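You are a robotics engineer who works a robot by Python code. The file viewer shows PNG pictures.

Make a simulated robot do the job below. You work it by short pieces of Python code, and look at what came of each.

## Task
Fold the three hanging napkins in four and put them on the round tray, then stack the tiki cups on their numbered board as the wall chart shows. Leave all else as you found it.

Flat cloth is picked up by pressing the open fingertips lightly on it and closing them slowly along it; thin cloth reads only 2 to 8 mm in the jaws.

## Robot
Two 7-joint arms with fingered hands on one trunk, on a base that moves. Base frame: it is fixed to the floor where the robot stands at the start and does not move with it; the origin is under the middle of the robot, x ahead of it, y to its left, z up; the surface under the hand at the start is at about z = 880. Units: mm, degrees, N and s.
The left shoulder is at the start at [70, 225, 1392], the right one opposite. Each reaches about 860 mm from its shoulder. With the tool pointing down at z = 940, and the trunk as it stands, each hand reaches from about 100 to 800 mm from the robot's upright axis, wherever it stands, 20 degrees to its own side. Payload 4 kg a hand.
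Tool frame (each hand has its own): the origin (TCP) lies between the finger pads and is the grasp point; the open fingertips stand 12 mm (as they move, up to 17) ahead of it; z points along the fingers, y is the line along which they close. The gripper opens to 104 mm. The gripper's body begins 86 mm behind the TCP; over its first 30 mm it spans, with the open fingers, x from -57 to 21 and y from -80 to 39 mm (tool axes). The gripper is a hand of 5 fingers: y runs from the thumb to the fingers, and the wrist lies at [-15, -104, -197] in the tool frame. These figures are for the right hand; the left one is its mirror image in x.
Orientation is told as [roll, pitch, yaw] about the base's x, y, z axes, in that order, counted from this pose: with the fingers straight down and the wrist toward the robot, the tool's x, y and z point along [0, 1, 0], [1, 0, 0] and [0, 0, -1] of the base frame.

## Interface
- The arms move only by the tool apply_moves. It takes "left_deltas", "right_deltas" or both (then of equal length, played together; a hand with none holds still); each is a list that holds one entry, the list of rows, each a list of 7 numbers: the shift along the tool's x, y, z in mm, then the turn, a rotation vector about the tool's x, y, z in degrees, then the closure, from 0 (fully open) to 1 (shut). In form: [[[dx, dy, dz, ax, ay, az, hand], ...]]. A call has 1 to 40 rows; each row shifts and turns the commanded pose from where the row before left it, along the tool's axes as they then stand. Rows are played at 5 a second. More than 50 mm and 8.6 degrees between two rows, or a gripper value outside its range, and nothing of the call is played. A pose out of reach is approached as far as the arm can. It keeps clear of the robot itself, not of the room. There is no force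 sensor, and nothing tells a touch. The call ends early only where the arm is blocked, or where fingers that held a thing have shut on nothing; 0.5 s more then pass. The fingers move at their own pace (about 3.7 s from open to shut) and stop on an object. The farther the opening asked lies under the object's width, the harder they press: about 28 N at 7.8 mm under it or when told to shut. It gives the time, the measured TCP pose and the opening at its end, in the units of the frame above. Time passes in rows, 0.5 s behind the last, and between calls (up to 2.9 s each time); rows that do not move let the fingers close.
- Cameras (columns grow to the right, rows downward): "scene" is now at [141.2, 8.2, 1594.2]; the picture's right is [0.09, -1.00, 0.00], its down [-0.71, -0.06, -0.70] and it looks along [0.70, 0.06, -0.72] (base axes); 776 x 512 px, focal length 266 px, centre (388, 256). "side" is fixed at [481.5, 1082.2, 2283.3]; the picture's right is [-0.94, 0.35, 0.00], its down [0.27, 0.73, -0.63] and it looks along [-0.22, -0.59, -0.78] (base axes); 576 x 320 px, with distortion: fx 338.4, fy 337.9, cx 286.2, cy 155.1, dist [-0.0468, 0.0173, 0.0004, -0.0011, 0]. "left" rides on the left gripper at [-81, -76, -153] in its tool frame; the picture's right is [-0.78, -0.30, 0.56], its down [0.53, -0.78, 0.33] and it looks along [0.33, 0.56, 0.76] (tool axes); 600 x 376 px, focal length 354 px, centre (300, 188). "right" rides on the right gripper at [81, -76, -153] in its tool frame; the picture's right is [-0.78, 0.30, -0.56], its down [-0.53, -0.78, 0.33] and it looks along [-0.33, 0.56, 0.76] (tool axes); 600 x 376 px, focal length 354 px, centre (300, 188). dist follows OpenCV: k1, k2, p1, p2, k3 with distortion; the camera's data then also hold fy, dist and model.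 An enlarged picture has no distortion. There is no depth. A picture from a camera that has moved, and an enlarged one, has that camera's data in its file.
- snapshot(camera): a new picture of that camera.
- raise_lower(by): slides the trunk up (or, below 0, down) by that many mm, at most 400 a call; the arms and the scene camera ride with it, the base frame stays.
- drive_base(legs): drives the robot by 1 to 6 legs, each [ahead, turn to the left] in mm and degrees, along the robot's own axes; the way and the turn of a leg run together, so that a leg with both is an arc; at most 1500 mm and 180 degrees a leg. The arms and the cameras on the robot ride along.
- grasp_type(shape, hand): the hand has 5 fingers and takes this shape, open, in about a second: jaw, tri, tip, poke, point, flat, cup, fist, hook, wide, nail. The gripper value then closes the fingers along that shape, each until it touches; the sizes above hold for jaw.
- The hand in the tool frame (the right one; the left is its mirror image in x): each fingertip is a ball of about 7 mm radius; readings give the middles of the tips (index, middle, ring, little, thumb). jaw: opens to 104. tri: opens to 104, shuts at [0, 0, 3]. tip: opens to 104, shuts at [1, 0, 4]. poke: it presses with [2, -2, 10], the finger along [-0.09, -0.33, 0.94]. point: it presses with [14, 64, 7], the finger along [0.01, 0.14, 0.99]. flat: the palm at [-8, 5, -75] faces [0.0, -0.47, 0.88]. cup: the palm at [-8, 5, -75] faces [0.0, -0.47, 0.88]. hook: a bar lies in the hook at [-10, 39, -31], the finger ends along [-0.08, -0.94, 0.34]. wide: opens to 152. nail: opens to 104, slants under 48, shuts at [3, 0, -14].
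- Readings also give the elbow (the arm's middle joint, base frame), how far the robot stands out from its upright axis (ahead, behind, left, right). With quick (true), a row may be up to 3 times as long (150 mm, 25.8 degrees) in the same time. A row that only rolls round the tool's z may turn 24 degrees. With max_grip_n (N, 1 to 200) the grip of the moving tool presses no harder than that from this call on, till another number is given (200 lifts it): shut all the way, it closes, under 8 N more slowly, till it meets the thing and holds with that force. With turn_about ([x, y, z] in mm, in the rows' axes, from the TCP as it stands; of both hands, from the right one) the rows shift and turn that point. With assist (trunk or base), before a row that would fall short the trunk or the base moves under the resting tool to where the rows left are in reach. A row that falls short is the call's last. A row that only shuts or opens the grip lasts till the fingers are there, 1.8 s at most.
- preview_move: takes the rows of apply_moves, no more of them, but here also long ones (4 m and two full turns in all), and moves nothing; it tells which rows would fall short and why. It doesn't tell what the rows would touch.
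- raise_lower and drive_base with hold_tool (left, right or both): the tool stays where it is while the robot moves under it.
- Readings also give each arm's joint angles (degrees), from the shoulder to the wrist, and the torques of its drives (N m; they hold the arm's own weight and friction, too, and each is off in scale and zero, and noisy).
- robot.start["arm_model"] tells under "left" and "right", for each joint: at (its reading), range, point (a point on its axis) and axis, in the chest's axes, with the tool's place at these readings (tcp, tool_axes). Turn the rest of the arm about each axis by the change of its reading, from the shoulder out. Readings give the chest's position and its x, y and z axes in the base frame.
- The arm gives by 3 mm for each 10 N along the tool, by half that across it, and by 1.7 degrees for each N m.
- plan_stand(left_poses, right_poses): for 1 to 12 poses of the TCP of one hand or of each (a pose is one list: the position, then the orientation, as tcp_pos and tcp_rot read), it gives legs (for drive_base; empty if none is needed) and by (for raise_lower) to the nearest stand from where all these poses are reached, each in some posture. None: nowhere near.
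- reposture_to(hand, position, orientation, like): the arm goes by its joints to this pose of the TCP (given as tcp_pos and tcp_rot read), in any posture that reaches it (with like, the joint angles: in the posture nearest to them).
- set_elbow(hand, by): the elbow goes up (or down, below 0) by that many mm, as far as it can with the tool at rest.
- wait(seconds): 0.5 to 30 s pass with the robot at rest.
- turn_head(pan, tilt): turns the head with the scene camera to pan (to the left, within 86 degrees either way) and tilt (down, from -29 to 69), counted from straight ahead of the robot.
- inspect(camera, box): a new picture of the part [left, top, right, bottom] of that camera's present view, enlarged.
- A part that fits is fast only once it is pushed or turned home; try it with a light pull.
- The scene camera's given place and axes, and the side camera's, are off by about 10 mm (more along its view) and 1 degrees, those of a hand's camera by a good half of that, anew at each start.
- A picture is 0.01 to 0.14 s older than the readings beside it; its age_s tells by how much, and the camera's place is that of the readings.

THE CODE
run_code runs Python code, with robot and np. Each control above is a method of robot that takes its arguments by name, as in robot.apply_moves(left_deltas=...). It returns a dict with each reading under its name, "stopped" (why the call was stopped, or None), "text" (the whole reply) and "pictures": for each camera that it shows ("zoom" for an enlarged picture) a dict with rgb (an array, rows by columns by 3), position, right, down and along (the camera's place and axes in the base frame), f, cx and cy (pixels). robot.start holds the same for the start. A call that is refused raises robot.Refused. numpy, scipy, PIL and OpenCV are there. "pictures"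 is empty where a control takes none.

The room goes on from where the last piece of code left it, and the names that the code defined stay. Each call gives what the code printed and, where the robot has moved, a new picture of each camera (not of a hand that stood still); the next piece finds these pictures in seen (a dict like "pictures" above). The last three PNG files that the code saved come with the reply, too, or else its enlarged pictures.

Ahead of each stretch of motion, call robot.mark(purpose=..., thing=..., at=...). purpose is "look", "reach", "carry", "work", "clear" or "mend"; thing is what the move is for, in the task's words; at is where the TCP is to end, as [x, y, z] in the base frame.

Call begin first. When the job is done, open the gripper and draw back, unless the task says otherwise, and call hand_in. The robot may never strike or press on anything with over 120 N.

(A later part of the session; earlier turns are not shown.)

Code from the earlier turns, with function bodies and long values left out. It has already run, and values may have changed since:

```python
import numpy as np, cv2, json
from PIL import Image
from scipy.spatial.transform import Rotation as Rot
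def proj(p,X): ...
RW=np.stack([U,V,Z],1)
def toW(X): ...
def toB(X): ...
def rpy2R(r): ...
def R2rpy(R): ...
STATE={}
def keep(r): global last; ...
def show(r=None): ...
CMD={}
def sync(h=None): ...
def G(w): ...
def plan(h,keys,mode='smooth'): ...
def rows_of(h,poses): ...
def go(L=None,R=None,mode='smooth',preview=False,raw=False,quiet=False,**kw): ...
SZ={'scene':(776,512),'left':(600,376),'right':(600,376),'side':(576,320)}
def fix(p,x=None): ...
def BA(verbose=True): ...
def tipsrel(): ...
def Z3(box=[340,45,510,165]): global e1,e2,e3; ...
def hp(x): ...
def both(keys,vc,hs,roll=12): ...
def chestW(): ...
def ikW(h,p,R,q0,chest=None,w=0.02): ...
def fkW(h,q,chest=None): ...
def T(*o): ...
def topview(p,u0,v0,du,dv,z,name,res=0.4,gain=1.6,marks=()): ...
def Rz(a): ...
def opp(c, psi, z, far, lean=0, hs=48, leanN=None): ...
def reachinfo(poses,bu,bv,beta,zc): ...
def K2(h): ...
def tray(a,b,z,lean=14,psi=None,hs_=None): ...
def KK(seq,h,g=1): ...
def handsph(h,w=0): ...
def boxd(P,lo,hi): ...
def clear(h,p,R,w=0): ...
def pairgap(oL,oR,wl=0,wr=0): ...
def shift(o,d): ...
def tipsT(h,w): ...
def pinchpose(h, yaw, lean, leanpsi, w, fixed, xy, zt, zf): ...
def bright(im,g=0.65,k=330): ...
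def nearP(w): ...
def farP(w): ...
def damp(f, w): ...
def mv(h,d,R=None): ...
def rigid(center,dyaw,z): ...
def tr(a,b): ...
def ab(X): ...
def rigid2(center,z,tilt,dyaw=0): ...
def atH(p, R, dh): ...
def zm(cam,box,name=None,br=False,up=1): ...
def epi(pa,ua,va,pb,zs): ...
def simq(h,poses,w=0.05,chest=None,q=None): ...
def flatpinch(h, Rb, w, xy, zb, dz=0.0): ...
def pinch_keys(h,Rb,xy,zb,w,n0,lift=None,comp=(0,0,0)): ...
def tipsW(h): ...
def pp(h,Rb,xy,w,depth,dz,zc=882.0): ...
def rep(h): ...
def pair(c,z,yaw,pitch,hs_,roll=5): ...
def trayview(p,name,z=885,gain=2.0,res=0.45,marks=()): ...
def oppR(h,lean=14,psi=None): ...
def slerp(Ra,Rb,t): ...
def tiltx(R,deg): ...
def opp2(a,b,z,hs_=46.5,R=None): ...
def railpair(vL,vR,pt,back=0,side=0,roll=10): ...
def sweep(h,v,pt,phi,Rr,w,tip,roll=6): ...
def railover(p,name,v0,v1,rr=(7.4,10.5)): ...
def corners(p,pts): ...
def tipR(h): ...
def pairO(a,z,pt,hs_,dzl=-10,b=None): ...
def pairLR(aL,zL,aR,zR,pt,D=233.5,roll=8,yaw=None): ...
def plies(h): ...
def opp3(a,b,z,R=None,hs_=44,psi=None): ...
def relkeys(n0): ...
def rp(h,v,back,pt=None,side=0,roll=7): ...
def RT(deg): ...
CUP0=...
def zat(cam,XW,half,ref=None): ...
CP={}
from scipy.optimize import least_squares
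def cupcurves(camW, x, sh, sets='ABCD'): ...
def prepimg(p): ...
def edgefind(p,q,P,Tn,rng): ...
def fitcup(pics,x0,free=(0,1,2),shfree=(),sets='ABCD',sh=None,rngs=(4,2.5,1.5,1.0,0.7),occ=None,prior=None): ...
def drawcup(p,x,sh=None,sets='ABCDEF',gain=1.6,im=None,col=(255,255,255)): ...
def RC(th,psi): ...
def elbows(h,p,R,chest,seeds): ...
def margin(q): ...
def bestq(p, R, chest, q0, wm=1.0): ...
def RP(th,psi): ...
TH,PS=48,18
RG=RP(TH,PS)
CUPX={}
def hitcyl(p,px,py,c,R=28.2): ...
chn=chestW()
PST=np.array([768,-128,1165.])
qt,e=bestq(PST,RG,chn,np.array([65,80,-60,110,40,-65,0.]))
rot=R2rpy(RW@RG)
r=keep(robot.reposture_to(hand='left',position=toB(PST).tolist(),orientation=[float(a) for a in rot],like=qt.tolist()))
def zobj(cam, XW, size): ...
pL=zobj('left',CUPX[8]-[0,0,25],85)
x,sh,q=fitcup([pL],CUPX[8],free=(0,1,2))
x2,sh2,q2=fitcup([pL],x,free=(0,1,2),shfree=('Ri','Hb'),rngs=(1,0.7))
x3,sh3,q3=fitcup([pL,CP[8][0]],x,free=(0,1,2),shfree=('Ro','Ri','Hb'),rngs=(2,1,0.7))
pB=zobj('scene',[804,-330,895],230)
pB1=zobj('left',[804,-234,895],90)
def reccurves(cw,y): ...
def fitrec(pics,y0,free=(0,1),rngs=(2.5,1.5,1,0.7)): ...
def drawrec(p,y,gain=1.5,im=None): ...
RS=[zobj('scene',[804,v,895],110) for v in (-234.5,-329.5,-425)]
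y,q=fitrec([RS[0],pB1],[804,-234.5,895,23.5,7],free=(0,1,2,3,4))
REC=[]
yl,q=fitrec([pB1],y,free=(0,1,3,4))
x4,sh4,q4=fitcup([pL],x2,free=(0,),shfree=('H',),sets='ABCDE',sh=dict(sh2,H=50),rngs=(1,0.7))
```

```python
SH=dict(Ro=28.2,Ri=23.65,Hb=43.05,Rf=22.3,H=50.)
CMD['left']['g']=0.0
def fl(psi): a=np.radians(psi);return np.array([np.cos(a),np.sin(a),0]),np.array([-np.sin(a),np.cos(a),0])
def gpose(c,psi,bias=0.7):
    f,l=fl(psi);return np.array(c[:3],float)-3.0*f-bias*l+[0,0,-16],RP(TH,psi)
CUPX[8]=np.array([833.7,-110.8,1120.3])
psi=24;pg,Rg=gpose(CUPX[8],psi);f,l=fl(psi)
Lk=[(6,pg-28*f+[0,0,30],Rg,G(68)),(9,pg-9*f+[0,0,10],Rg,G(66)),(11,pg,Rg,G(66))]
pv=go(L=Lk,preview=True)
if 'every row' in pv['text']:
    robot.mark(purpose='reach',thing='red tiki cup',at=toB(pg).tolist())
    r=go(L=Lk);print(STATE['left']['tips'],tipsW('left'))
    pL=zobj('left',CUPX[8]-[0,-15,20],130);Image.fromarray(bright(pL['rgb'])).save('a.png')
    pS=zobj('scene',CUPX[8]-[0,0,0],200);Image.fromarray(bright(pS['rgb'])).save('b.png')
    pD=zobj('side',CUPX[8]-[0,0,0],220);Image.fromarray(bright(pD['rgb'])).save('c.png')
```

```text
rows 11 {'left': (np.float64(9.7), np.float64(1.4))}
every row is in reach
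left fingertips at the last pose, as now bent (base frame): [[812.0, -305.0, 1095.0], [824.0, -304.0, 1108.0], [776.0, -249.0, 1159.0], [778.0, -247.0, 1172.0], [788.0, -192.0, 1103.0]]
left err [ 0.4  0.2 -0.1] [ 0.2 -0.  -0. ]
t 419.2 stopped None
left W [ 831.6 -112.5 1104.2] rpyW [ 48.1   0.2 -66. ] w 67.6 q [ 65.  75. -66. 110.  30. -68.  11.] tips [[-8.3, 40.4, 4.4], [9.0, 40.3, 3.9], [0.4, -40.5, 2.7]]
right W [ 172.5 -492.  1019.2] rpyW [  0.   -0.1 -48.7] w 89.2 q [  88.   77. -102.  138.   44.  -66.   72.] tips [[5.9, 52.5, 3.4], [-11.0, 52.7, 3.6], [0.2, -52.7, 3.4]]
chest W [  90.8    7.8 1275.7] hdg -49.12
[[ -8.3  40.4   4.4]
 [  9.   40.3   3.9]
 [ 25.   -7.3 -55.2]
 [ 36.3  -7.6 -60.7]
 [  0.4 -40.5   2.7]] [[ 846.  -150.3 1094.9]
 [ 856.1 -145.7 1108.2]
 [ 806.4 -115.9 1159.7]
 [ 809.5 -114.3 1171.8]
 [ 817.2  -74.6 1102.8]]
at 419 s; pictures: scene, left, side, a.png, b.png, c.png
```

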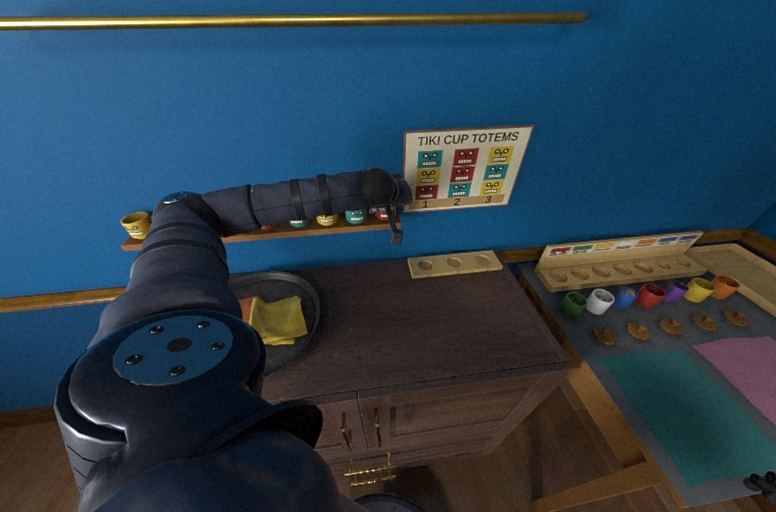

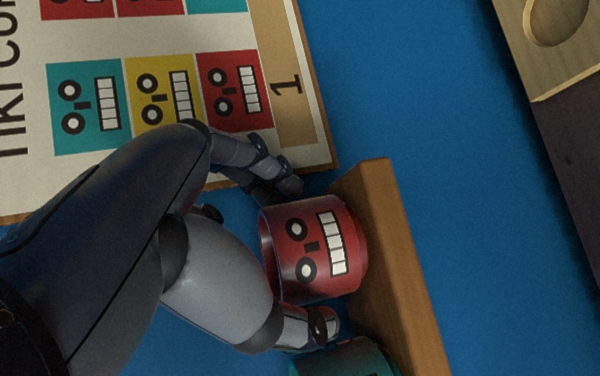

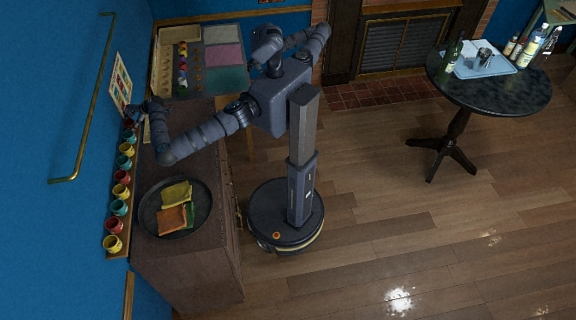

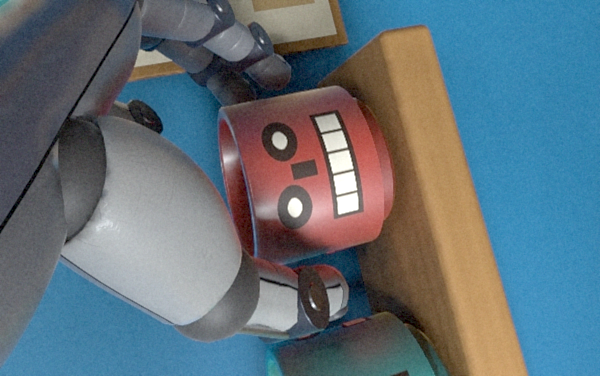

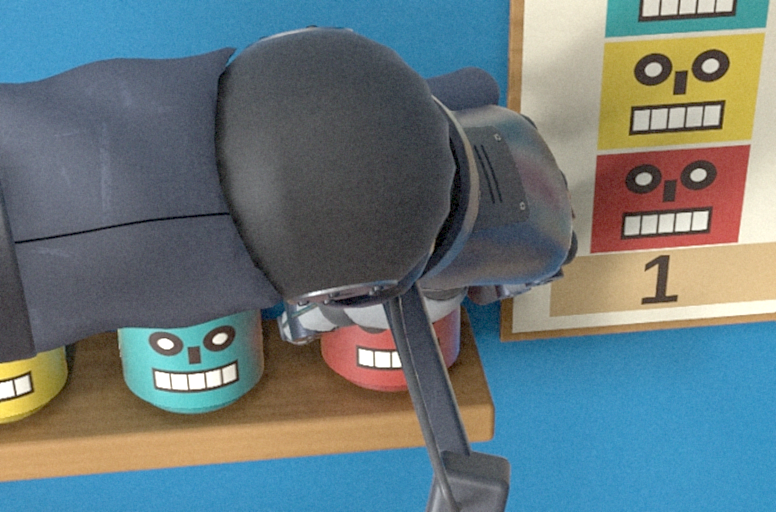

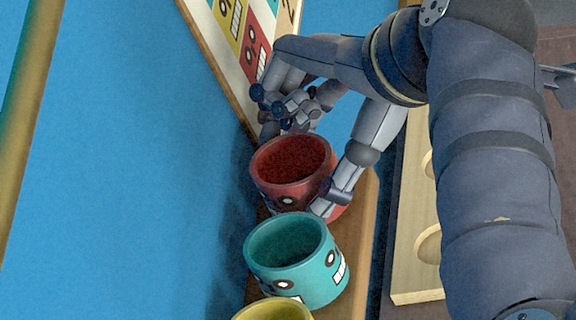

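```python
CAMT=np.array([-81,-76,-153.])
def handocc(p,q,P,E):
    # 0 where the point lies behind (or close to) the thumb or the fingers as seen from this camera
    s=STATE['left'];t=s['tips'];Rw_=RW.T@s['R'];pw=toW(s['p'])
    th=t[4];S=[(*th,10),(th[0],th[1]-5,th[2]-14,13),(0,th[1]-6,-28,14),(-1,th[1]*0.5-27,-43,17),(-2,-44,-60,21),(-2,-42,-80,23),(*t[0],10),(*t[1],10)]
    S=np.array(S,float);C=pw+S[:,:3]@Rw_.T;o=toW(q['position']);d=P-o;L=np.linalg.norm(d,axis=1);d=d/L[:,None]
    tt=(C-o)@d.T;dist=np.sqrt(np.maximum(((C-o)**2).sum(1)[:,None]-tt**2,0))
    return 1.0-((dist<S[:,3:4])&(tt<L[None,:]+6)).any(0)
x,sh,q=fitcup([pL],CUPX[8],free=(0,1,2,3,4),sets='ABCDE',occ=handocc,rngs=(2,1,0.7));print('before',x.round(2).tolist(),q)
robot.mark(purpose='reach',thing='red tiki cup',at=toB(pg).tolist())
r=go(L=[(2,None,None,G(52)),(5,None,None,G(46))],mode='lin',max_grip_n=12);print(STATE['left']['tips'])
pL=zobj('left',CUPX[8]-[0,0,25],80)
x,sh,q=fitcup([pL],CUPX[8],free=(0,1,2,3,4),sets='ABCDE',occ=handocc,rngs=(3,2,1,0.7));print('after',x.round(2).tolist(),q)
x5,sh5,q5=fitcup([pL],x,free=(0,1,2,3,4),shfree=('Rf','H'),sets='ABCDE',occ=handocc,rngs=(1,0.7));print(x5.round(2).tolist(),sh5,q5)
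Image.fromarray(drawcup(pL,x,gain=2.5)).resize((1200,752),Image.BICUBIC).save('a.png')
```

```text
before [833.52, -111.01, 1120.6, 0.12, 0.38] (0.07, 0.8, 108)
left err [ 0.4  0.1 -0.2] [ 0.2 -0.  -0. ]
t 421.3 stopped None
left W [ 831.6 -112.6 1104.1] rpyW [ 48.1   0.2 -66. ] w 49.9 q [ 65.  75. -66. 110.  30. -68.  11.] tips [[-8.5, 32.9, 3.8], [9.1, 31.9, 3.9], [0.8, -31.5, 2.7]]
right W [ 172.5 -492.2 1019.1] rpyW [  0.   -0.1 -48.7] w 89.2 q [  88.   77. -102.  138.   44.  -66.   72.] tips [[5.9, 52.5, 3.4], [-11.0, 52.7, 3.6], [0.2, -52.7, 3.4]]
chest W [  90.9    7.7 1275.7] hdg -49.12
[[ -8.5  32.9   3.8]
 [  9.1  31.9   3.9]
 [ 23.9  -6.1 -64. ]
 [ 35.9  -5.6 -70.2]
 [  0.8 -31.5   2.7]]
after [833.94, -112.83, 1120.64, -0.02, 0.16] (0.04, 0.91, 102)
[833.9, -112.83, 1120.64, -0.02, 0.17] {'Ro': 28.2, 'Ri': 23.65, 'Hb': 43.05, 'Rf': 24.254303134876466, 'H': 48.280103551698126} (0.04, 0.96, 106)
at 421 s; pictures: scene, left, side, a.png
```

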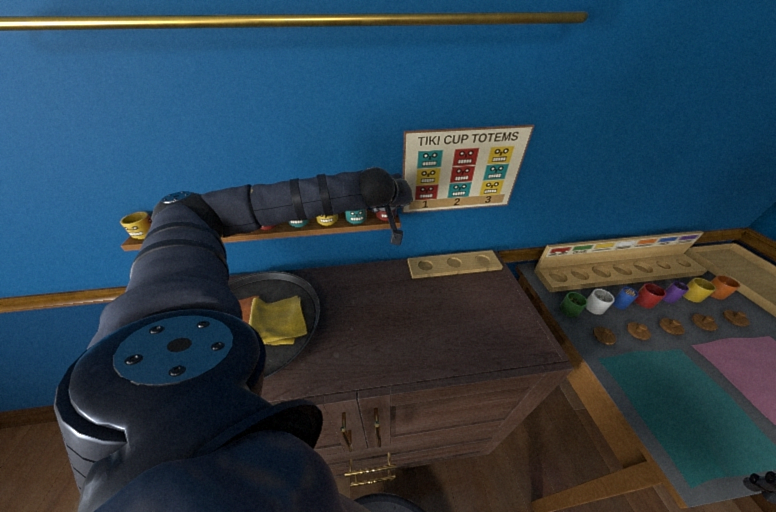

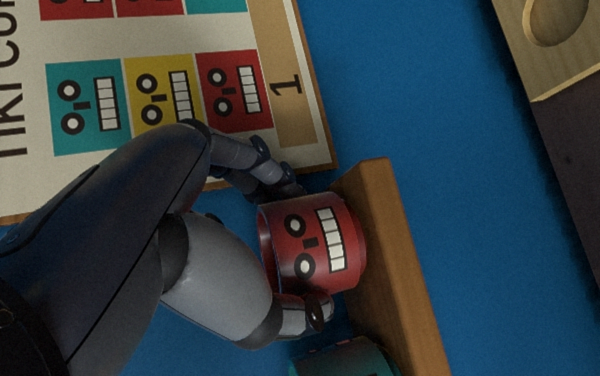

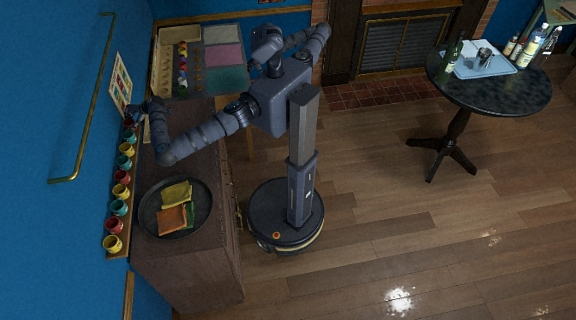

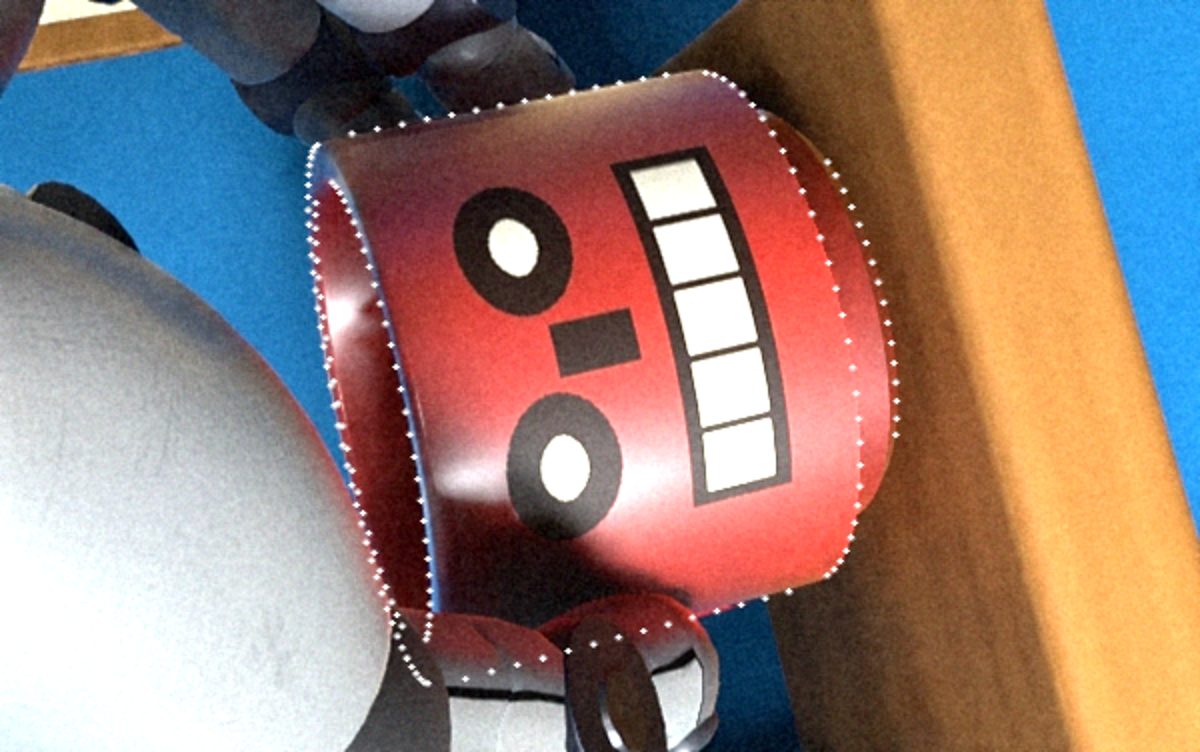

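```python
def trisph(w):
    y=w/2+7;S=[]
    for x in (-8.5,9): S+=[(x,y,4,8),(x,y+6,-9,11),(x,y*0.6+24,-32,12),(x,y*0.3+25,-58,10),(x,28,-82,13)]
    for x in (27,42): S+=[(x,5,-35,11),(x,22,-35,12),(x,25,-60,11),(x,24,-85,13),(x-4,-7,-56,8)]
    S+=[(0,-y,3,8.5),(0,-y-4,-11,11),(0,-y-6,-28,11),(0,-y*0.5-27,-43,14),(-2,-44,-60,19),(-2,-42,-80,22)]
    for x in (-2,18,38): S+=[(x,5,-100,21),(x,-25,-115,22),(x,-52,-125,22)]
    S+=[(15,-71,-153,42),(15,-104,-197,52),(-88,-86,-166,30),(-40,-90,-175,20)]
    return np.array(S,float)
def cyld(P,c,R,z0,z1):
    dr=np.linalg.norm(P[:,:2]-np.array(c[:2]),axis=1)-R;dz=np.maximum(z0-P[:,2],P[:,2]-z1)
    return np.where((dr>0)&(dz>0),np.hypot(dr,dz),np.maximum(dr,dz))
ONSHELF=set(range(9));STACK={0:[],1:[],2:[]}
def clr2(p,R,w,held=None,skip=()):
    S=trisph(w);P=p+S[:,:3]@R.T;r=S[:,3].copy()
    if held is not None:
        c=p+R@held;t=np.linspace(0,2*np.pi,16,endpoint=False)
        Q=np.vstack([c+np.c_[rr*np.cos(t),rr*np.sin(t),np.full(16,z)] for rr,z in [(28.2,0),(28.2,-21),(28.2,-43),(22,-50)]]);P=np.vstack([P,Q]);r=np.r_[r,np.zeros(len(Q))]
    o={'shelf':(boxd(P,[797,-149,1050],[873,548,1070.5])-r).min(),'wall':(871-P[:,0]-r).min(),'board':(P[:,2]-895.3-r).min()}
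    o['cups']=min([(cyld(P,CUPX[i],28.2,1070,1120.4)-r).min() for i in ONSHELF if i not in skip]+[999])
    o['stack']=min([(cyld(P,REC[k],28.2,895,895.3+43*len(STACK[k]))-r).min() for k in STACK if STACK[k]]+[999])
    return o
def chk(Lk,held=None,skip=(),a=0,b=None):
    pl=plan('left',Lk)[a:b];rs=[clr2(p,R,104*(1-g) if held is None else 52,held,skip) for p,R,g in pl]
    print({k:(round(min(r[k] for r in rs),1),int(np.argmin([r[k] for r in rs]))+a) for k in rs[0]})
def inhand(x):
    s=STATE['left'];Rw_=RW.T@s['R'];return Rw_.T@(np.array(x[:3])-toW(s['p'])),Rw_.T@Rot.from_rotvec(np.radians([x[3],x[4],0])).as_matrix()[:,2]
HC,HA=inhand(x);print(HC,HA);ONSHELF.discard(8)
def rimtarget(k): return np.array([REC[k][0],REC[k][1],895.3+43*(len(STACK[k])+1)])
Rp=RP(TH,26);ph_=rimtarget(0)+[0,0,7+20]-Rp@HC;p0=CMD['left']['p']
Lk=[(2,p0+[-1,0,11]),(5,(817,-170,1124)),(8,(804,-226,1082)),(11,ph_+[0,1,48],Rp),(14,ph_,Rp)]
chk(Lk,HC,a=1)
pv=go(L=Lk,preview=True)
```

```text
[13.7  1.1 -9.5] [ 0.7 -0.  -0.7]
{'shelf': (np.float64(11.3), 1), 'wall': (np.float64(10.2), 1), 'board': (np.float64(20.0), 13), 'cups': (np.float64(14.6), 1), 'stack': (999, 1)}
rows 14 {'left': (np.float64(32.4), np.float64(1.0))}
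every row is in reach
left fingertips at the last pose, as now bent (base frame): [[758.0, -396.0, 939.0], [769.0, -391.0, 952.0], [720.0, -366.0, 1009.0], [723.0, -366.0, 1022.0], [745.0, -332.0, 946.0]]
at 421 s; pictures: scene, side
```

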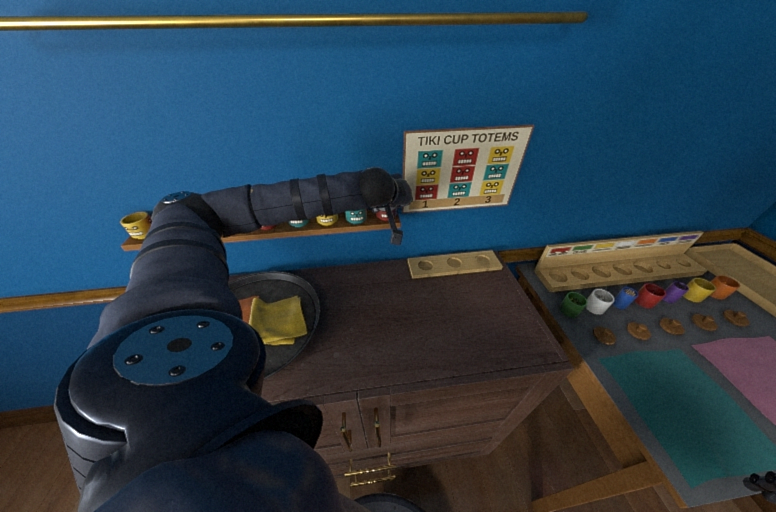

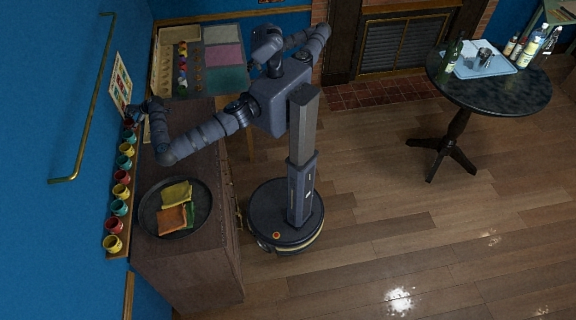

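```python
def cupnow(name=None,rngs=(3,2,1,0.7)):
    s=STATE['left'];Rw_=RW.T@s['R'];c=toW(s['p'])+Rw_@HC;a=Rw_@HA
    p=zobj('left',c-[0,0,25],80)
    x,sh,q=fitcup([p],[*c,-np.degrees(a[1]),np.degrees(a[0])],free=(0,1,2,3,4),sets='ABCDE',occ=handocc,rngs=rngs)
    if name: Image.fromarray(drawcup(p,x,gain=2.2)).save(name)
    return x,q,p
robot.mark(purpose='carry',thing='red tiki cup',at=toB(rimtarget(0)-Rp@HC).tolist())
r=go(L=[(2,p0+[-1,0,11])],quiet=True)
x,q,_=cupnow('a.png');h2,a2=inhand(x);print(x.round(2).tolist(),q,(h2-HC).round(2).tolist(),STATE['left']['w'],STATE['left']['tips'][[0,1,4]].tolist())
if np.linalg.norm(h2-HC)<1.5 and max(abs(x[3]),abs(x[4]))<3:
    HC,HA=h2,a2;ph_=rimtarget(0)+[0,0,7+20]-Rp@HC
    r=go(L=[(3,(817,-170,1124)),(6,(804,-226,1082)),(9,ph_+[0,1,48],Rp),(12,ph_,Rp)])
    x,q,_=cupnow('a.png');print(x.round(2).tolist(),q,(inhand(x)[0]-HC).round(2).tolist())
    pr_=zobj('left',REC[0][:3],80);y,q=fitrec([pr_],[*REC[0][:3],24.0,7.0],free=(0,1,2));print(y.round(2).tolist(),q)
    y2,q=fitrec([pr_],[*REC[0][:3],24.0,7.0],free=(0,1));print(y2.round(2).tolist(),q)
    Image.fromarray(drawrec(pr_,y)).save('b.png')
    pS=zobj('scene',REC[0][:3]+[0,0,40],170);Image.fromarray(bright(pS['rgb'])).save('c.png')
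```

```text
[832.28, -112.65, 1130.69, -0.19, 0.21] (0.06, 0.95, 106) [-0.25, -0.0, -0.06] 49.9 [[-8.5, 32.9, 3.8], [9.1, 31.9, 3.9], [-0.4, -31.7, 2.6]]
left err [-0.5  1.1 -1.2] [ 0.4  0.1 -0. ]
t 425.3 stopped None
left W [ 801.4 -232.7  947.7] rpyW [ 48.1   0.4 -64. ] w 49.4 q [ 56.  48. -73.  90.   9. -68.  25.] tips [[-8.5, 32.9, 3.8], [9.1, 31.9, 3.9], [-0.2, -32.3, 3.5]]
right W [ 172.5 -492.2 1019.2] rpyW [  0.   -0.1 -48.7] w 89.2 q [  88.   77. -102.  138.   44.  -66.   72.] tips [[5.9, 52.5, 3.4], [-11.0, 52.7, 3.6], [0.2, -52.7, 3.4]]
chest W [  90.9    7.7 1275.9] hdg -49.12
[803.79, -233.08, 964.34, 0.72, 0.43] (0.09, 0.89, 101) [0.29, 0.15, -0.06]
[803.94, -234.28, 893.92, 24.0, 7.0] (0.07, 0.96, 96)
[801.33, -234.19, 895.32, 24.0, 7.0] (0.15, 0.82, 96)
at 425 s; pictures: scene, left, side, a.png, b.png, c.png
```

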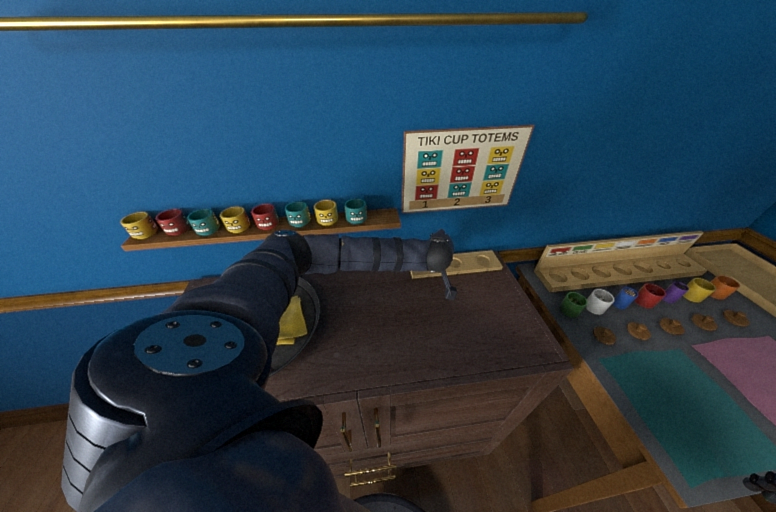

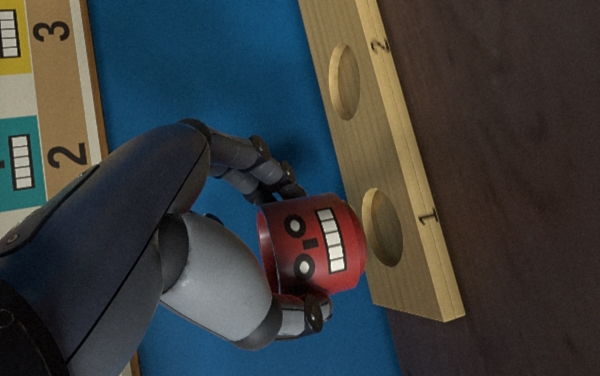

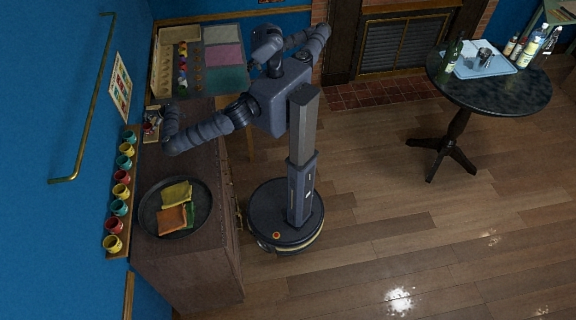

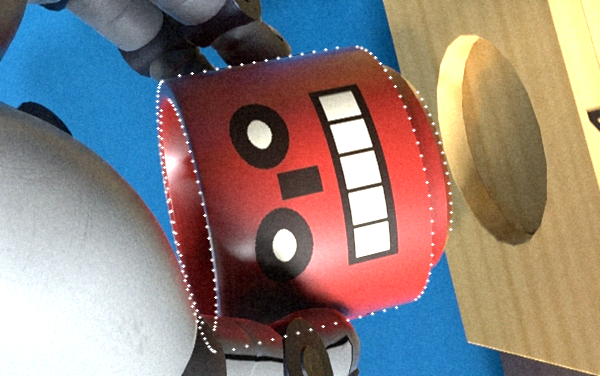

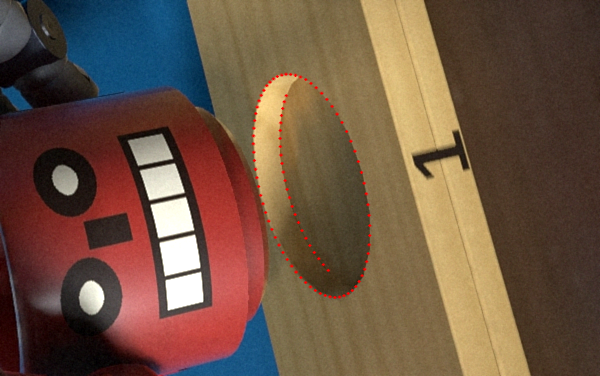

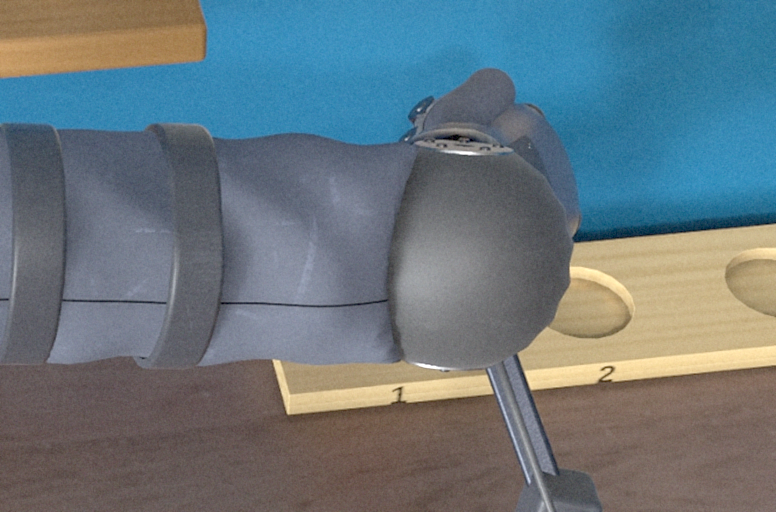

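```python
def footof(x): return np.array(x[:3])-50*Rot.from_rotvec(np.radians([x[3],x[4],0])).as_matrix()[:,2]
def setdown(x,tgt,dzx=0.0,k=0.8):
    # x: cup as measured now; tgt: centre of the mouth (or recess) it goes into, measured by the same camera
    d=np.array(tgt[:3])-[0,0,7]-footof(x);print('shift',d.round(2).tolist())
    s=CMD['left']['p'];e=toW(STATE['left']['p'])-s
    pe=s+d+np.r_[(1-k)*e[:2],0]+[0,0,dzx]
    return [(2,np.r_[pe[:2],pe[2]+max(13,-d[2]*0.55)]),(4,pe+[0,0,5]),(6,pe)]
TG=y[:3].copy();Lk=setdown(x,TG,0.2)
r=go(L=Lk)
x,q,_=cupnow('a.png');print(x.round(2).tolist(),q,'slip',(inhand(x)[0]-HC).round(2).tolist(),'foot-target',(footof(x)-TG).round(2).tolist())
```

```text
shift [0.52, -1.83, -27.43]
left err [ 0.2  0.6 -1.4] [ 0.4  0.2 -0. ]
t 426.7 stopped None
left W [ 802.5 -234.8  920.3] rpyW [ 48.    0.4 -64. ] w 49.4 q [ 54.  46. -73.  86.   6. -66.  27.] tips [[-8.5, 32.9, 3.8], [9.1, 31.9, 3.9], [-0.2, -32.3, 3.5]]
right W [ 172.5 -492.2 1019.1] rpyW [  0.   -0.1 -48.7] w 89.2 q [  88.   77. -102.  138.   44.  -66.   72.] tips [[5.9, 52.5, 3.4], [-11.0, 52.7, 3.6], [0.2, -52.7, 3.4]]
chest W [  90.9    7.7 1275.9] hdg -49.11
[805.65, -235.35, 936.59, 0.5, 0.09] (0.07, 0.92, 103) slip [0.43, 0.7, 0.61] foot-target [1.63, -0.63, -7.33]
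at 427 s; pictures: scene, left, side, a.png
```

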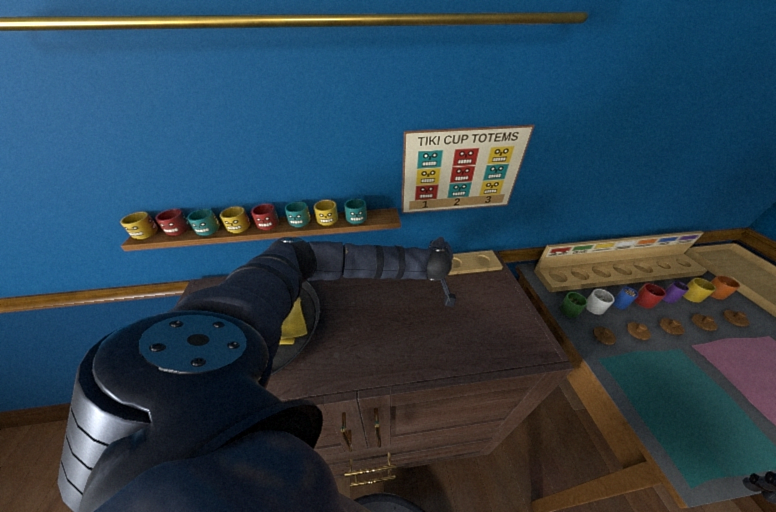

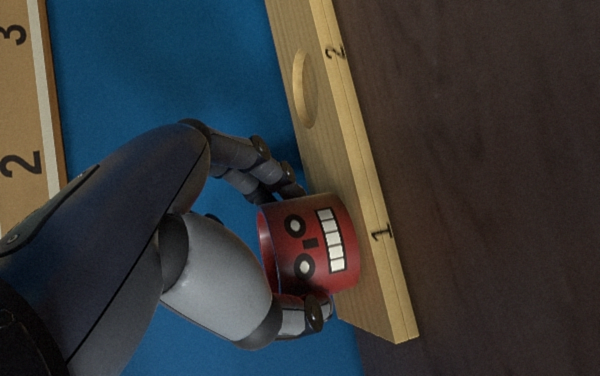

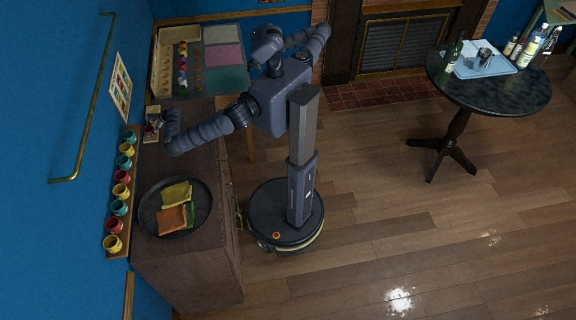

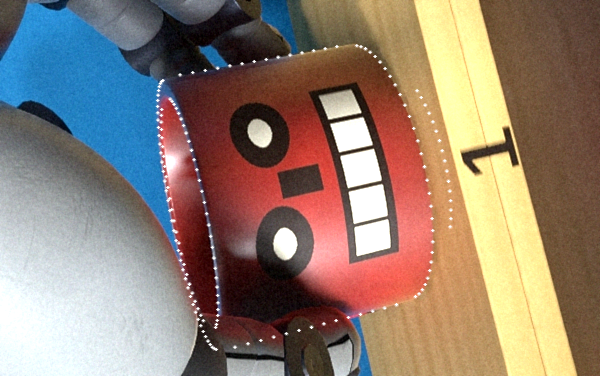

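```python
CUPY={}
for i in range(8):
    p=zobj('scene',CUPX[i]-[0,0,20],110)
    x_,sh,q=fitcup([p],CUPX[i],free=(0,1,2));x2_,_,q2=fitcup([p],CUPX[i],free=(0,1));CUPY[i]=x_[:3]
    print(i,CUPX[i].round(1).tolist(),x_[:3].round(1).tolist(),q,x2_[:2].round(1).tolist())
STACK[0].append('red')
def toNext(i,psi,k,close=True):
    # let go of the cup on stack k, draw back, and take cup i on the shelf
    p0=CMD['left']['p'];R0_=CMD['left']['R'];f0=R0_[:,2]*[1,1,0];f0/=np.linalg.norm(f0)
    pg,Rg=gpose(CUPX[i],psi);f,l=fl(psi)
    a=p0-42*f0+[0,0,34];c=pg-62*f+[0,0,36]
    b=np.array([735,a[1]+(c[1]-a[1])*0.42,max(a[2]+(c[2]-a[2])*0.72,a[2]+20)])
    n1=max(3,int(np.ceil(np.linalg.norm(b-a)/33)));n2=max(3,int(np.ceil(np.linalg.norm(c-b)/33)))
    K=[(2,p0,R0_,G(66)),(3,p0,R0_,G(68)),(6,a,R0_,G(68)),(6+n1,b,slerp(R0_,Rg,0.5),G(67)),(6+n1+n2,c,Rg,G(65)),(6+n1+n2+3,pg-16*f+[0,0,11],Rg,G(65)),(6+n1+n2+5,pg,Rg,G(65))]
    n=K[-1][0]
    if close: K+=[(n+1,pg,Rg,G(65)),(n+3,pg,Rg,G(52)),(n+5,pg,Rg,G(46))]
    return K,n,pg
Lk,n,pg=toNext(7,24,0)
chk(Lk,a=3,b=n);print(simq('left',plan('left',Lk))[::3])
pv=go(L=Lk,preview=True)
```

```text
0 [837.1, 510.2, 1120.3] [840.0, 512.1, 1119.2] (0.09, 0.9, 128) [838.2, 510.5]
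1 [841.4, 432.3, 1120.3] [842.7, 432.9, 1119.9] (0.07, 0.97, 128) [842.1, 432.4]
2 [830.8, 354.6, 1120.3] [832.4, 355.3, 1119.7] (0.08, 0.92, 126) [831.5, 354.7]
3 [831.4, 277.8, 1120.3] [832.0, 277.7, 1120.3] (0.07, 0.94, 127) [831.9, 277.7]
4 [834.6, 203.5, 1120.3] [835.5, 203.6, 1120.2] (0.06, 0.93, 128) [835.4, 203.5]
5 [836.2, 121.3, 1120.3] [837.4, 121.5, 1119.8] (0.08, 0.94, 125) [836.7, 121.3]
6 [832.9, 47.0, 1120.3] [833.3, 46.9, 1120.3] (0.04, 0.96, 127) [833.2, 46.9]
7 [829.5, -31.4, 1120.3] [829.6, -31.4, 1120.4] (0.05, 0.98, 127) [829.7, -31.4]
{'shelf': (np.float64(16.8), 19), 'wall': (np.float64(11.7), 19), 'board': (np.float64(14.8), 3), 'cups': (np.float64(2.1), 19), 'stack': (np.float64(4.0), 3)}
[[ 53.  46. -73.  86.   6. -66.  27.   0.]
 [ 54.  46. -73.  88.   6. -68.  27.   0.]
 [ 57.  46. -72.  98.   9. -78.  25.   0.]
 [ 61.  58. -67. 116.  18. -87.  21.   0.]
 [ 63.  75. -62. 127.  29. -82.  17.   0.]
 [ 63.  89. -62. 125.  35. -69.  13.   0.]
 [ 60.  90. -64. 118.  33. -60.  13.   0.]
 [ 59.  90. -65. 117.  33. -58.  13.   0.]
 [ 59.  90. -65. 117.  33. -58.  13.   0.]]
rows 25 {'left': (np.float64(39.3), np.float64(0.3))}
every row is in reach
left fingertips at the last pose, as now bent (base frame): [[815.0, -203.0, 1095.0], [827.0, -199.0, 1109.0], [778.0, -174.0, 1167.0], [782.0, -171.0, 1179.0], [804.0, -139.0, 1103.0]]
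at 427 s; pictures: scene, side, 842_zoom.png, 844_zoom.png, 846_zoom.png
```

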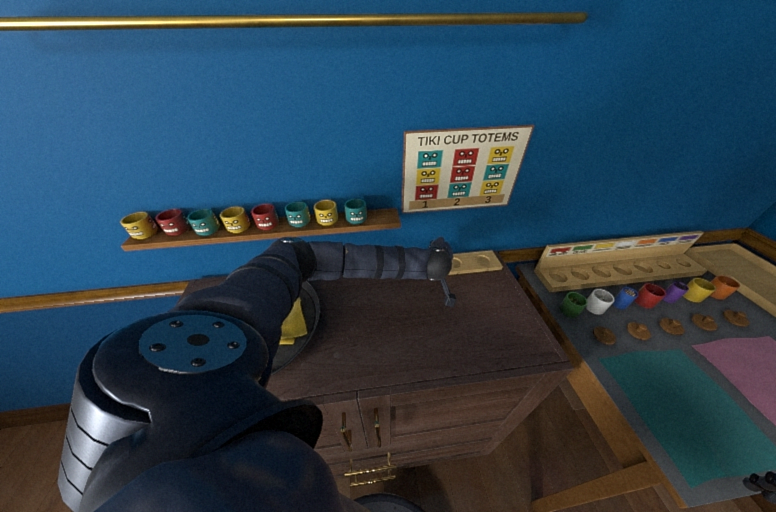

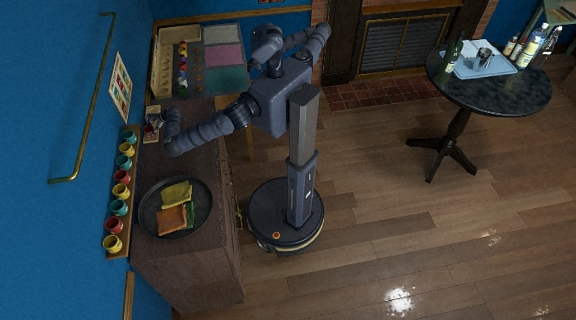

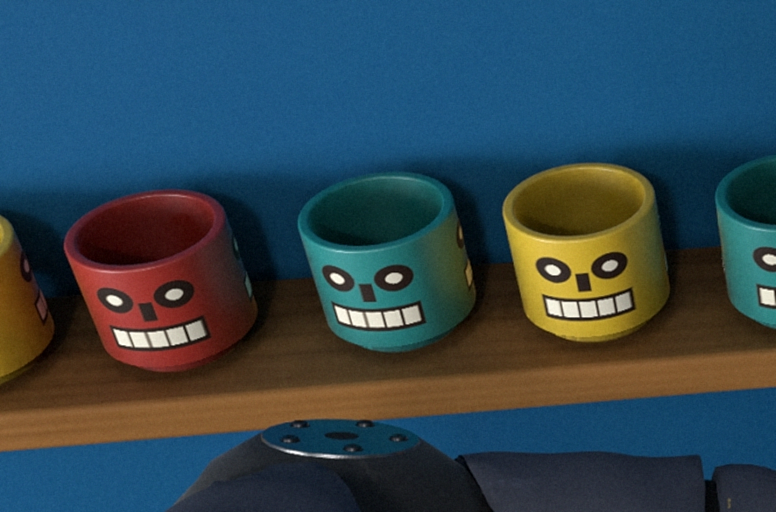

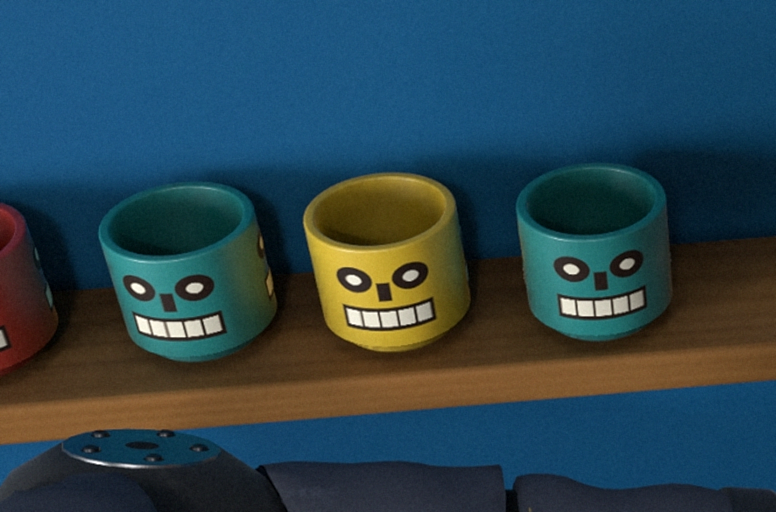

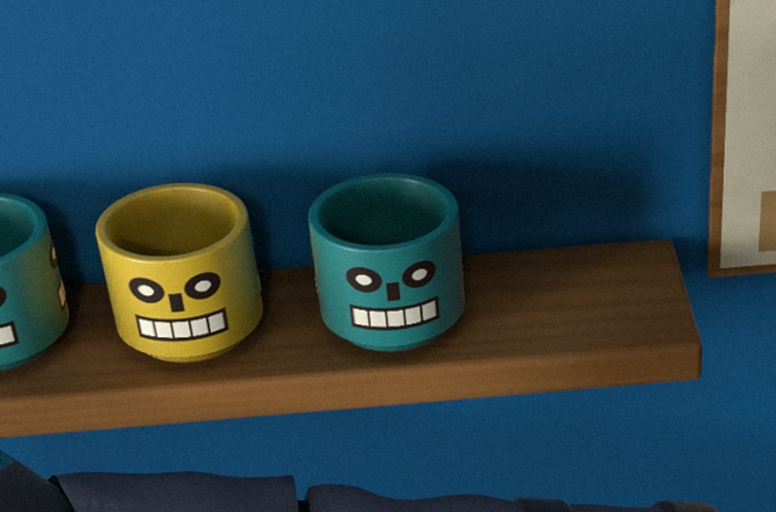

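```python
for i in range(8): CUPX[i]=np.r_[(CUPX[i][:2]+CUPY[i][:2])/2,1120.3]
def gpose(c,psi,bias=0.0):
    f,l=fl(psi);return np.array(c[:3],float)-3.0*f-bias*l+[0,0,-16],RP(TH,psi)
def fetch(i,psi,k):
    global HC,HA,x
    Lk,n,pg=toNext(i,psi,k);pl=plan('left',Lk)
    rs=[clr2(p,R,104*(1-g)+1.5) for p,R,g in pl[3:n]];m={k_:round(float(min(r[k_] for r in rs)),1) for k_ in rs[0]};print(m)
    assert m['shelf']>10 and m['wall']>1 and m['cups']>0.5 and m['stack']>1.5
    pv=robot.preview_move(left_deltas=[rows_of('left',pl)]);assert 'every row' in pv['text'],pv['text']
    robot.mark(purpose='clear',thing=STACK[k][-1]+' tiki cup',at=toB(pl[5][0]).tolist())
    r=go(L=pl[:6],raw=True,quiet=True) if False else None
    robot.mark(purpose='reach',thing=CUP0[i][0]+' tiki cup',at=toB(pg).tolist())
    r=go(L=pl,raw=True,quiet=True,max_grip_n=12);print('stopped',r['stopped'],'w',STATE['left']['w'],'q',STATE['left']['q'].round(0))
    p=zobj('left',CUPX[i]-[0,0,25],80)
    x,sh,q=fitcup([p],CUPX[i],free=(0,1,2,3,4),sets='ABCDE',occ=handocc,rngs=(3,2,1,0.7))
    HC,HA=inhand(x);print('cup',x.round(2).tolist(),q,'in hand',HC.round(2).tolist(),'tips',STATE['left']['tips'][[0,1,4]].tolist())
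    Image.fromarray(drawcup(p,x,gain=2.2)).save('a.png');ONSHELF.discard(i)
    pS=zobj('scene',[804,-330,950],230);Image.fromarray(bright(pS['rgb'])).save('b.png')
fetch(7,24,0)
```

```text
{'shelf': 16.8, 'wall': 11.6, 'board': 14.8, 'cups': 3.6, 'stack': 4.7}
stopped None w 49.4 q [ 58.  90. -63. 118.  33. -58.  12.]
cup [830.11, -32.23, 1120.1, 0.33, 1.0] (0.08, 0.9, 105) in hand [13.91, 1.24, -8.47] tips [[-8.7, 32.1, 4.0], [9.1, 31.9, 3.9], [0.2, -32.9, 2.5]]
at 433 s; pictures: scene, left, side, a.png, b.png
```

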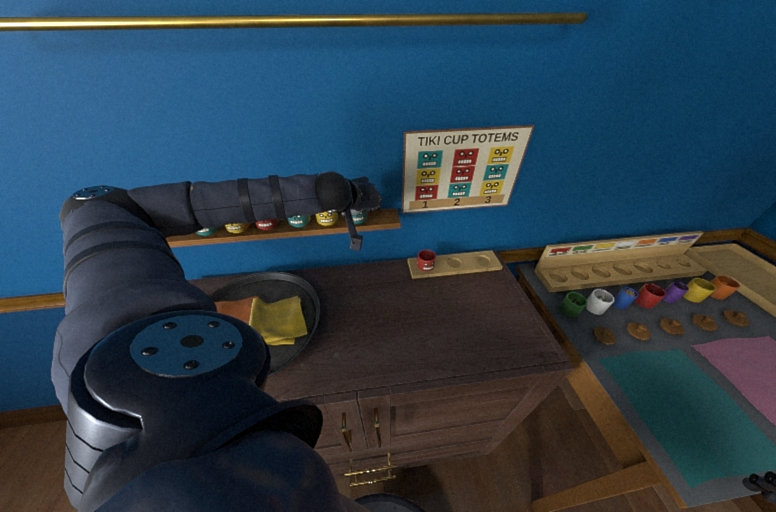

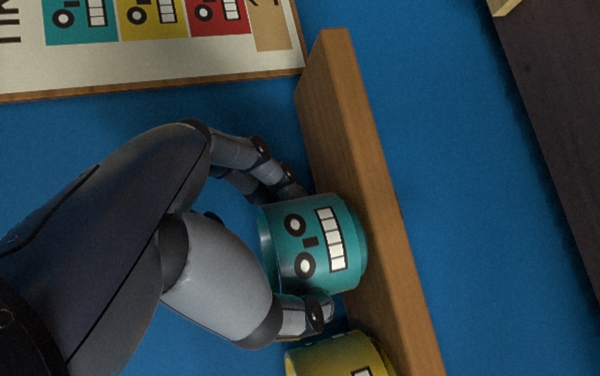

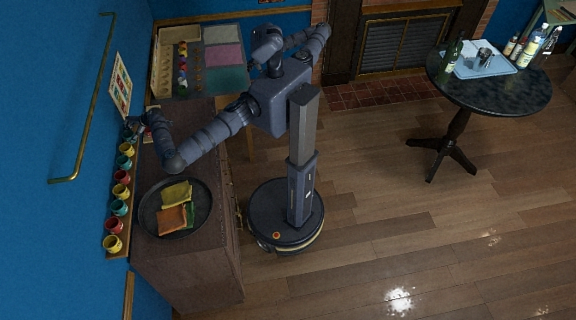

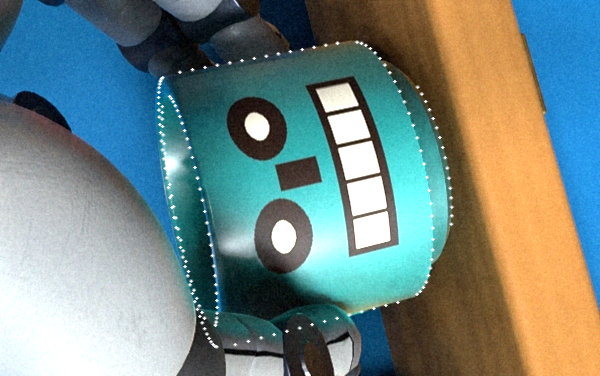

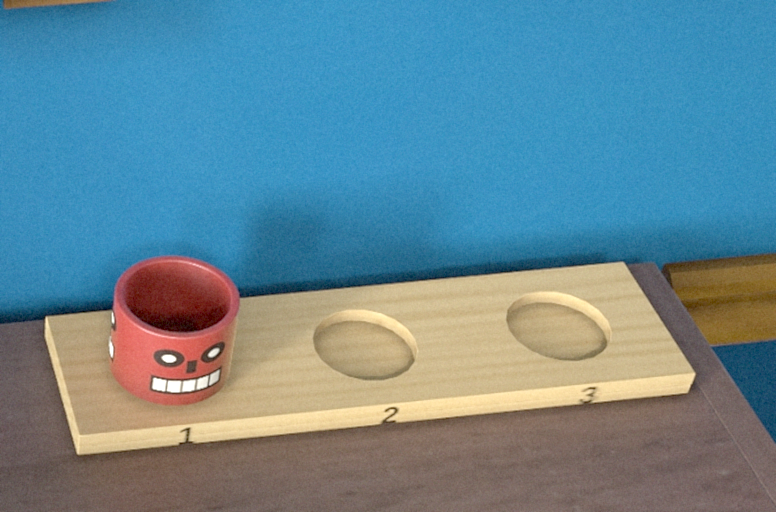

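```python
def carrykeys(k,psi,hov=20):
    Rp=RP(TH,psi);ph=rimtarget(k)+[0,0,7+hov-1.0]-Rp@HC;p0=CMD['left']['p'];R0_=CMD['left']['R']
    a=p0+[-2,-1,11];K=[(2,a,R0_)];n=2
    e=np.array([800,-172,1122.])
    if a[1]-e[1]>170:
        b=np.array([803,a[1]-62,1128.]);n+=3;K.append((n,b,R0_));a=b
    n+=max(3,int(np.ceil(np.linalg.norm(e-a)/40)));K.append((n,e,Rp))
    if ph[1]>-260:
        m=np.array([ph[0],ph[1]+7,max(1085,ph[2]+52)]);n+=3;K.append((n,m,Rp))
        if m[2]-ph[2]>90: n+=3;K.append((n,ph+[0,1,45],Rp))
        n+=3;K.append((n,ph,Rp))
    else:
        top=max([895.3+43*len(STACK[j]) for j in range(k)]+[0])+34+22
        t=ph+[0,10,36];t[2]=max(t[2],min(top,ph[2]+45))
        m=np.array([ph[0],ph[1]+(e[1]-ph[1])*0.45,max(top+8,t[2]+(e[2]-t[2])*0.62)])
        n+=max(2,int(np.ceil(np.linalg.norm(m-e)/39)));K.append((n,m,Rp))
        n+=max(3,int(np.ceil(np.linalg.norm(t-m)/33)));K.append((n,t,Rp))
        n+=3;K.append((n,ph,Rp))
    return K,Rp,ph
def carry(k,psi,name):
    global x,TG,HC,HA
    Lk,Rp,ph=carrykeys(k,psi);pl=plan('left',Lk)
    rs=[clr2(p,R,52,HC) for p,R,g in pl[1:]];m={k_:round(float(min(r[k_] for r in rs)),1) for k_ in rs[0]};print(m,len(pl))
    assert m['shelf']>8 and m['wall']>1 and m['cups']>2 and m['stack']>12
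    pv=robot.preview_move(left_deltas=[rows_of('left',pl)]);assert 'every row' in pv['text'],pv['text']
    robot.mark(purpose='carry',thing=name+' tiki cup',at=toB(rimtarget(k)-Rp@HC).tolist())
    r=go(L=pl,raw=True,quiet=True);print('stopped',r['stopped'],'w',STATE['left']['w'],'q',STATE['left']['q'].round(0),'err',toW(STATE['left']['p'])-CMD['left']['p'])
    x,q,_=cupnow('a.png');print('cup',x.round(2).tolist(),q,'slip',(inhand(x)[0]-HC).round(2).tolist());HC,HA=inhand(x)
    if not STACK[k]:
        p=zobj('left',REC[k][:3],80);y,q=fitrec([p],[*REC[k][:2],894.3,24.0,7.0],free=(0,1,2));print('recess',y.round(2).tolist(),q);TG=y[:3].copy()
        Image.fromarray(drawrec(p,y)).save('b.png')
    else:
        c=np.array(TOP[k]);p=zobj('left',c-[0,0,18],90)
        y,sh,q=fitcup([p],c,free=(0,1,2),sets='ABCD',rngs=(2.5,1.5,1,0.7));print('lower cup',y.round(2).tolist(),q);TG=y[:3].copy()
        Image.fromarray(drawcup(p,y,sets='ABCDF',gain=2.0)).save('b.png')
    print('foot - target',(footof(x)-TG).round(2).tolist())
TOP={0:[804.8,-234.8,936.9]}
carry(1,25,'teal')
```

```text
{'shelf': 10.8, 'wall': 14.8, 'board': 19.0, 'cups': 16.6, 'stack': 29.6} 16
stopped None w 49.1 q [ 60.  32. -72.  72.   8. -66.  21.] err [-0.6  1.1 -0.8]
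cup [802.56, -327.7, 963.63, 0.6, 0.18] (0.12, 0.87, 103) slip [-0.75, -0.24, -1.02]
recess [804.34, -329.13, 894.02, 24.0, 7.0] (0.08, 0.95, 95)
foot - target [-1.93, 1.95, 19.61]
at 437 s; pictures: scene, left, side, a.png, b.png
```

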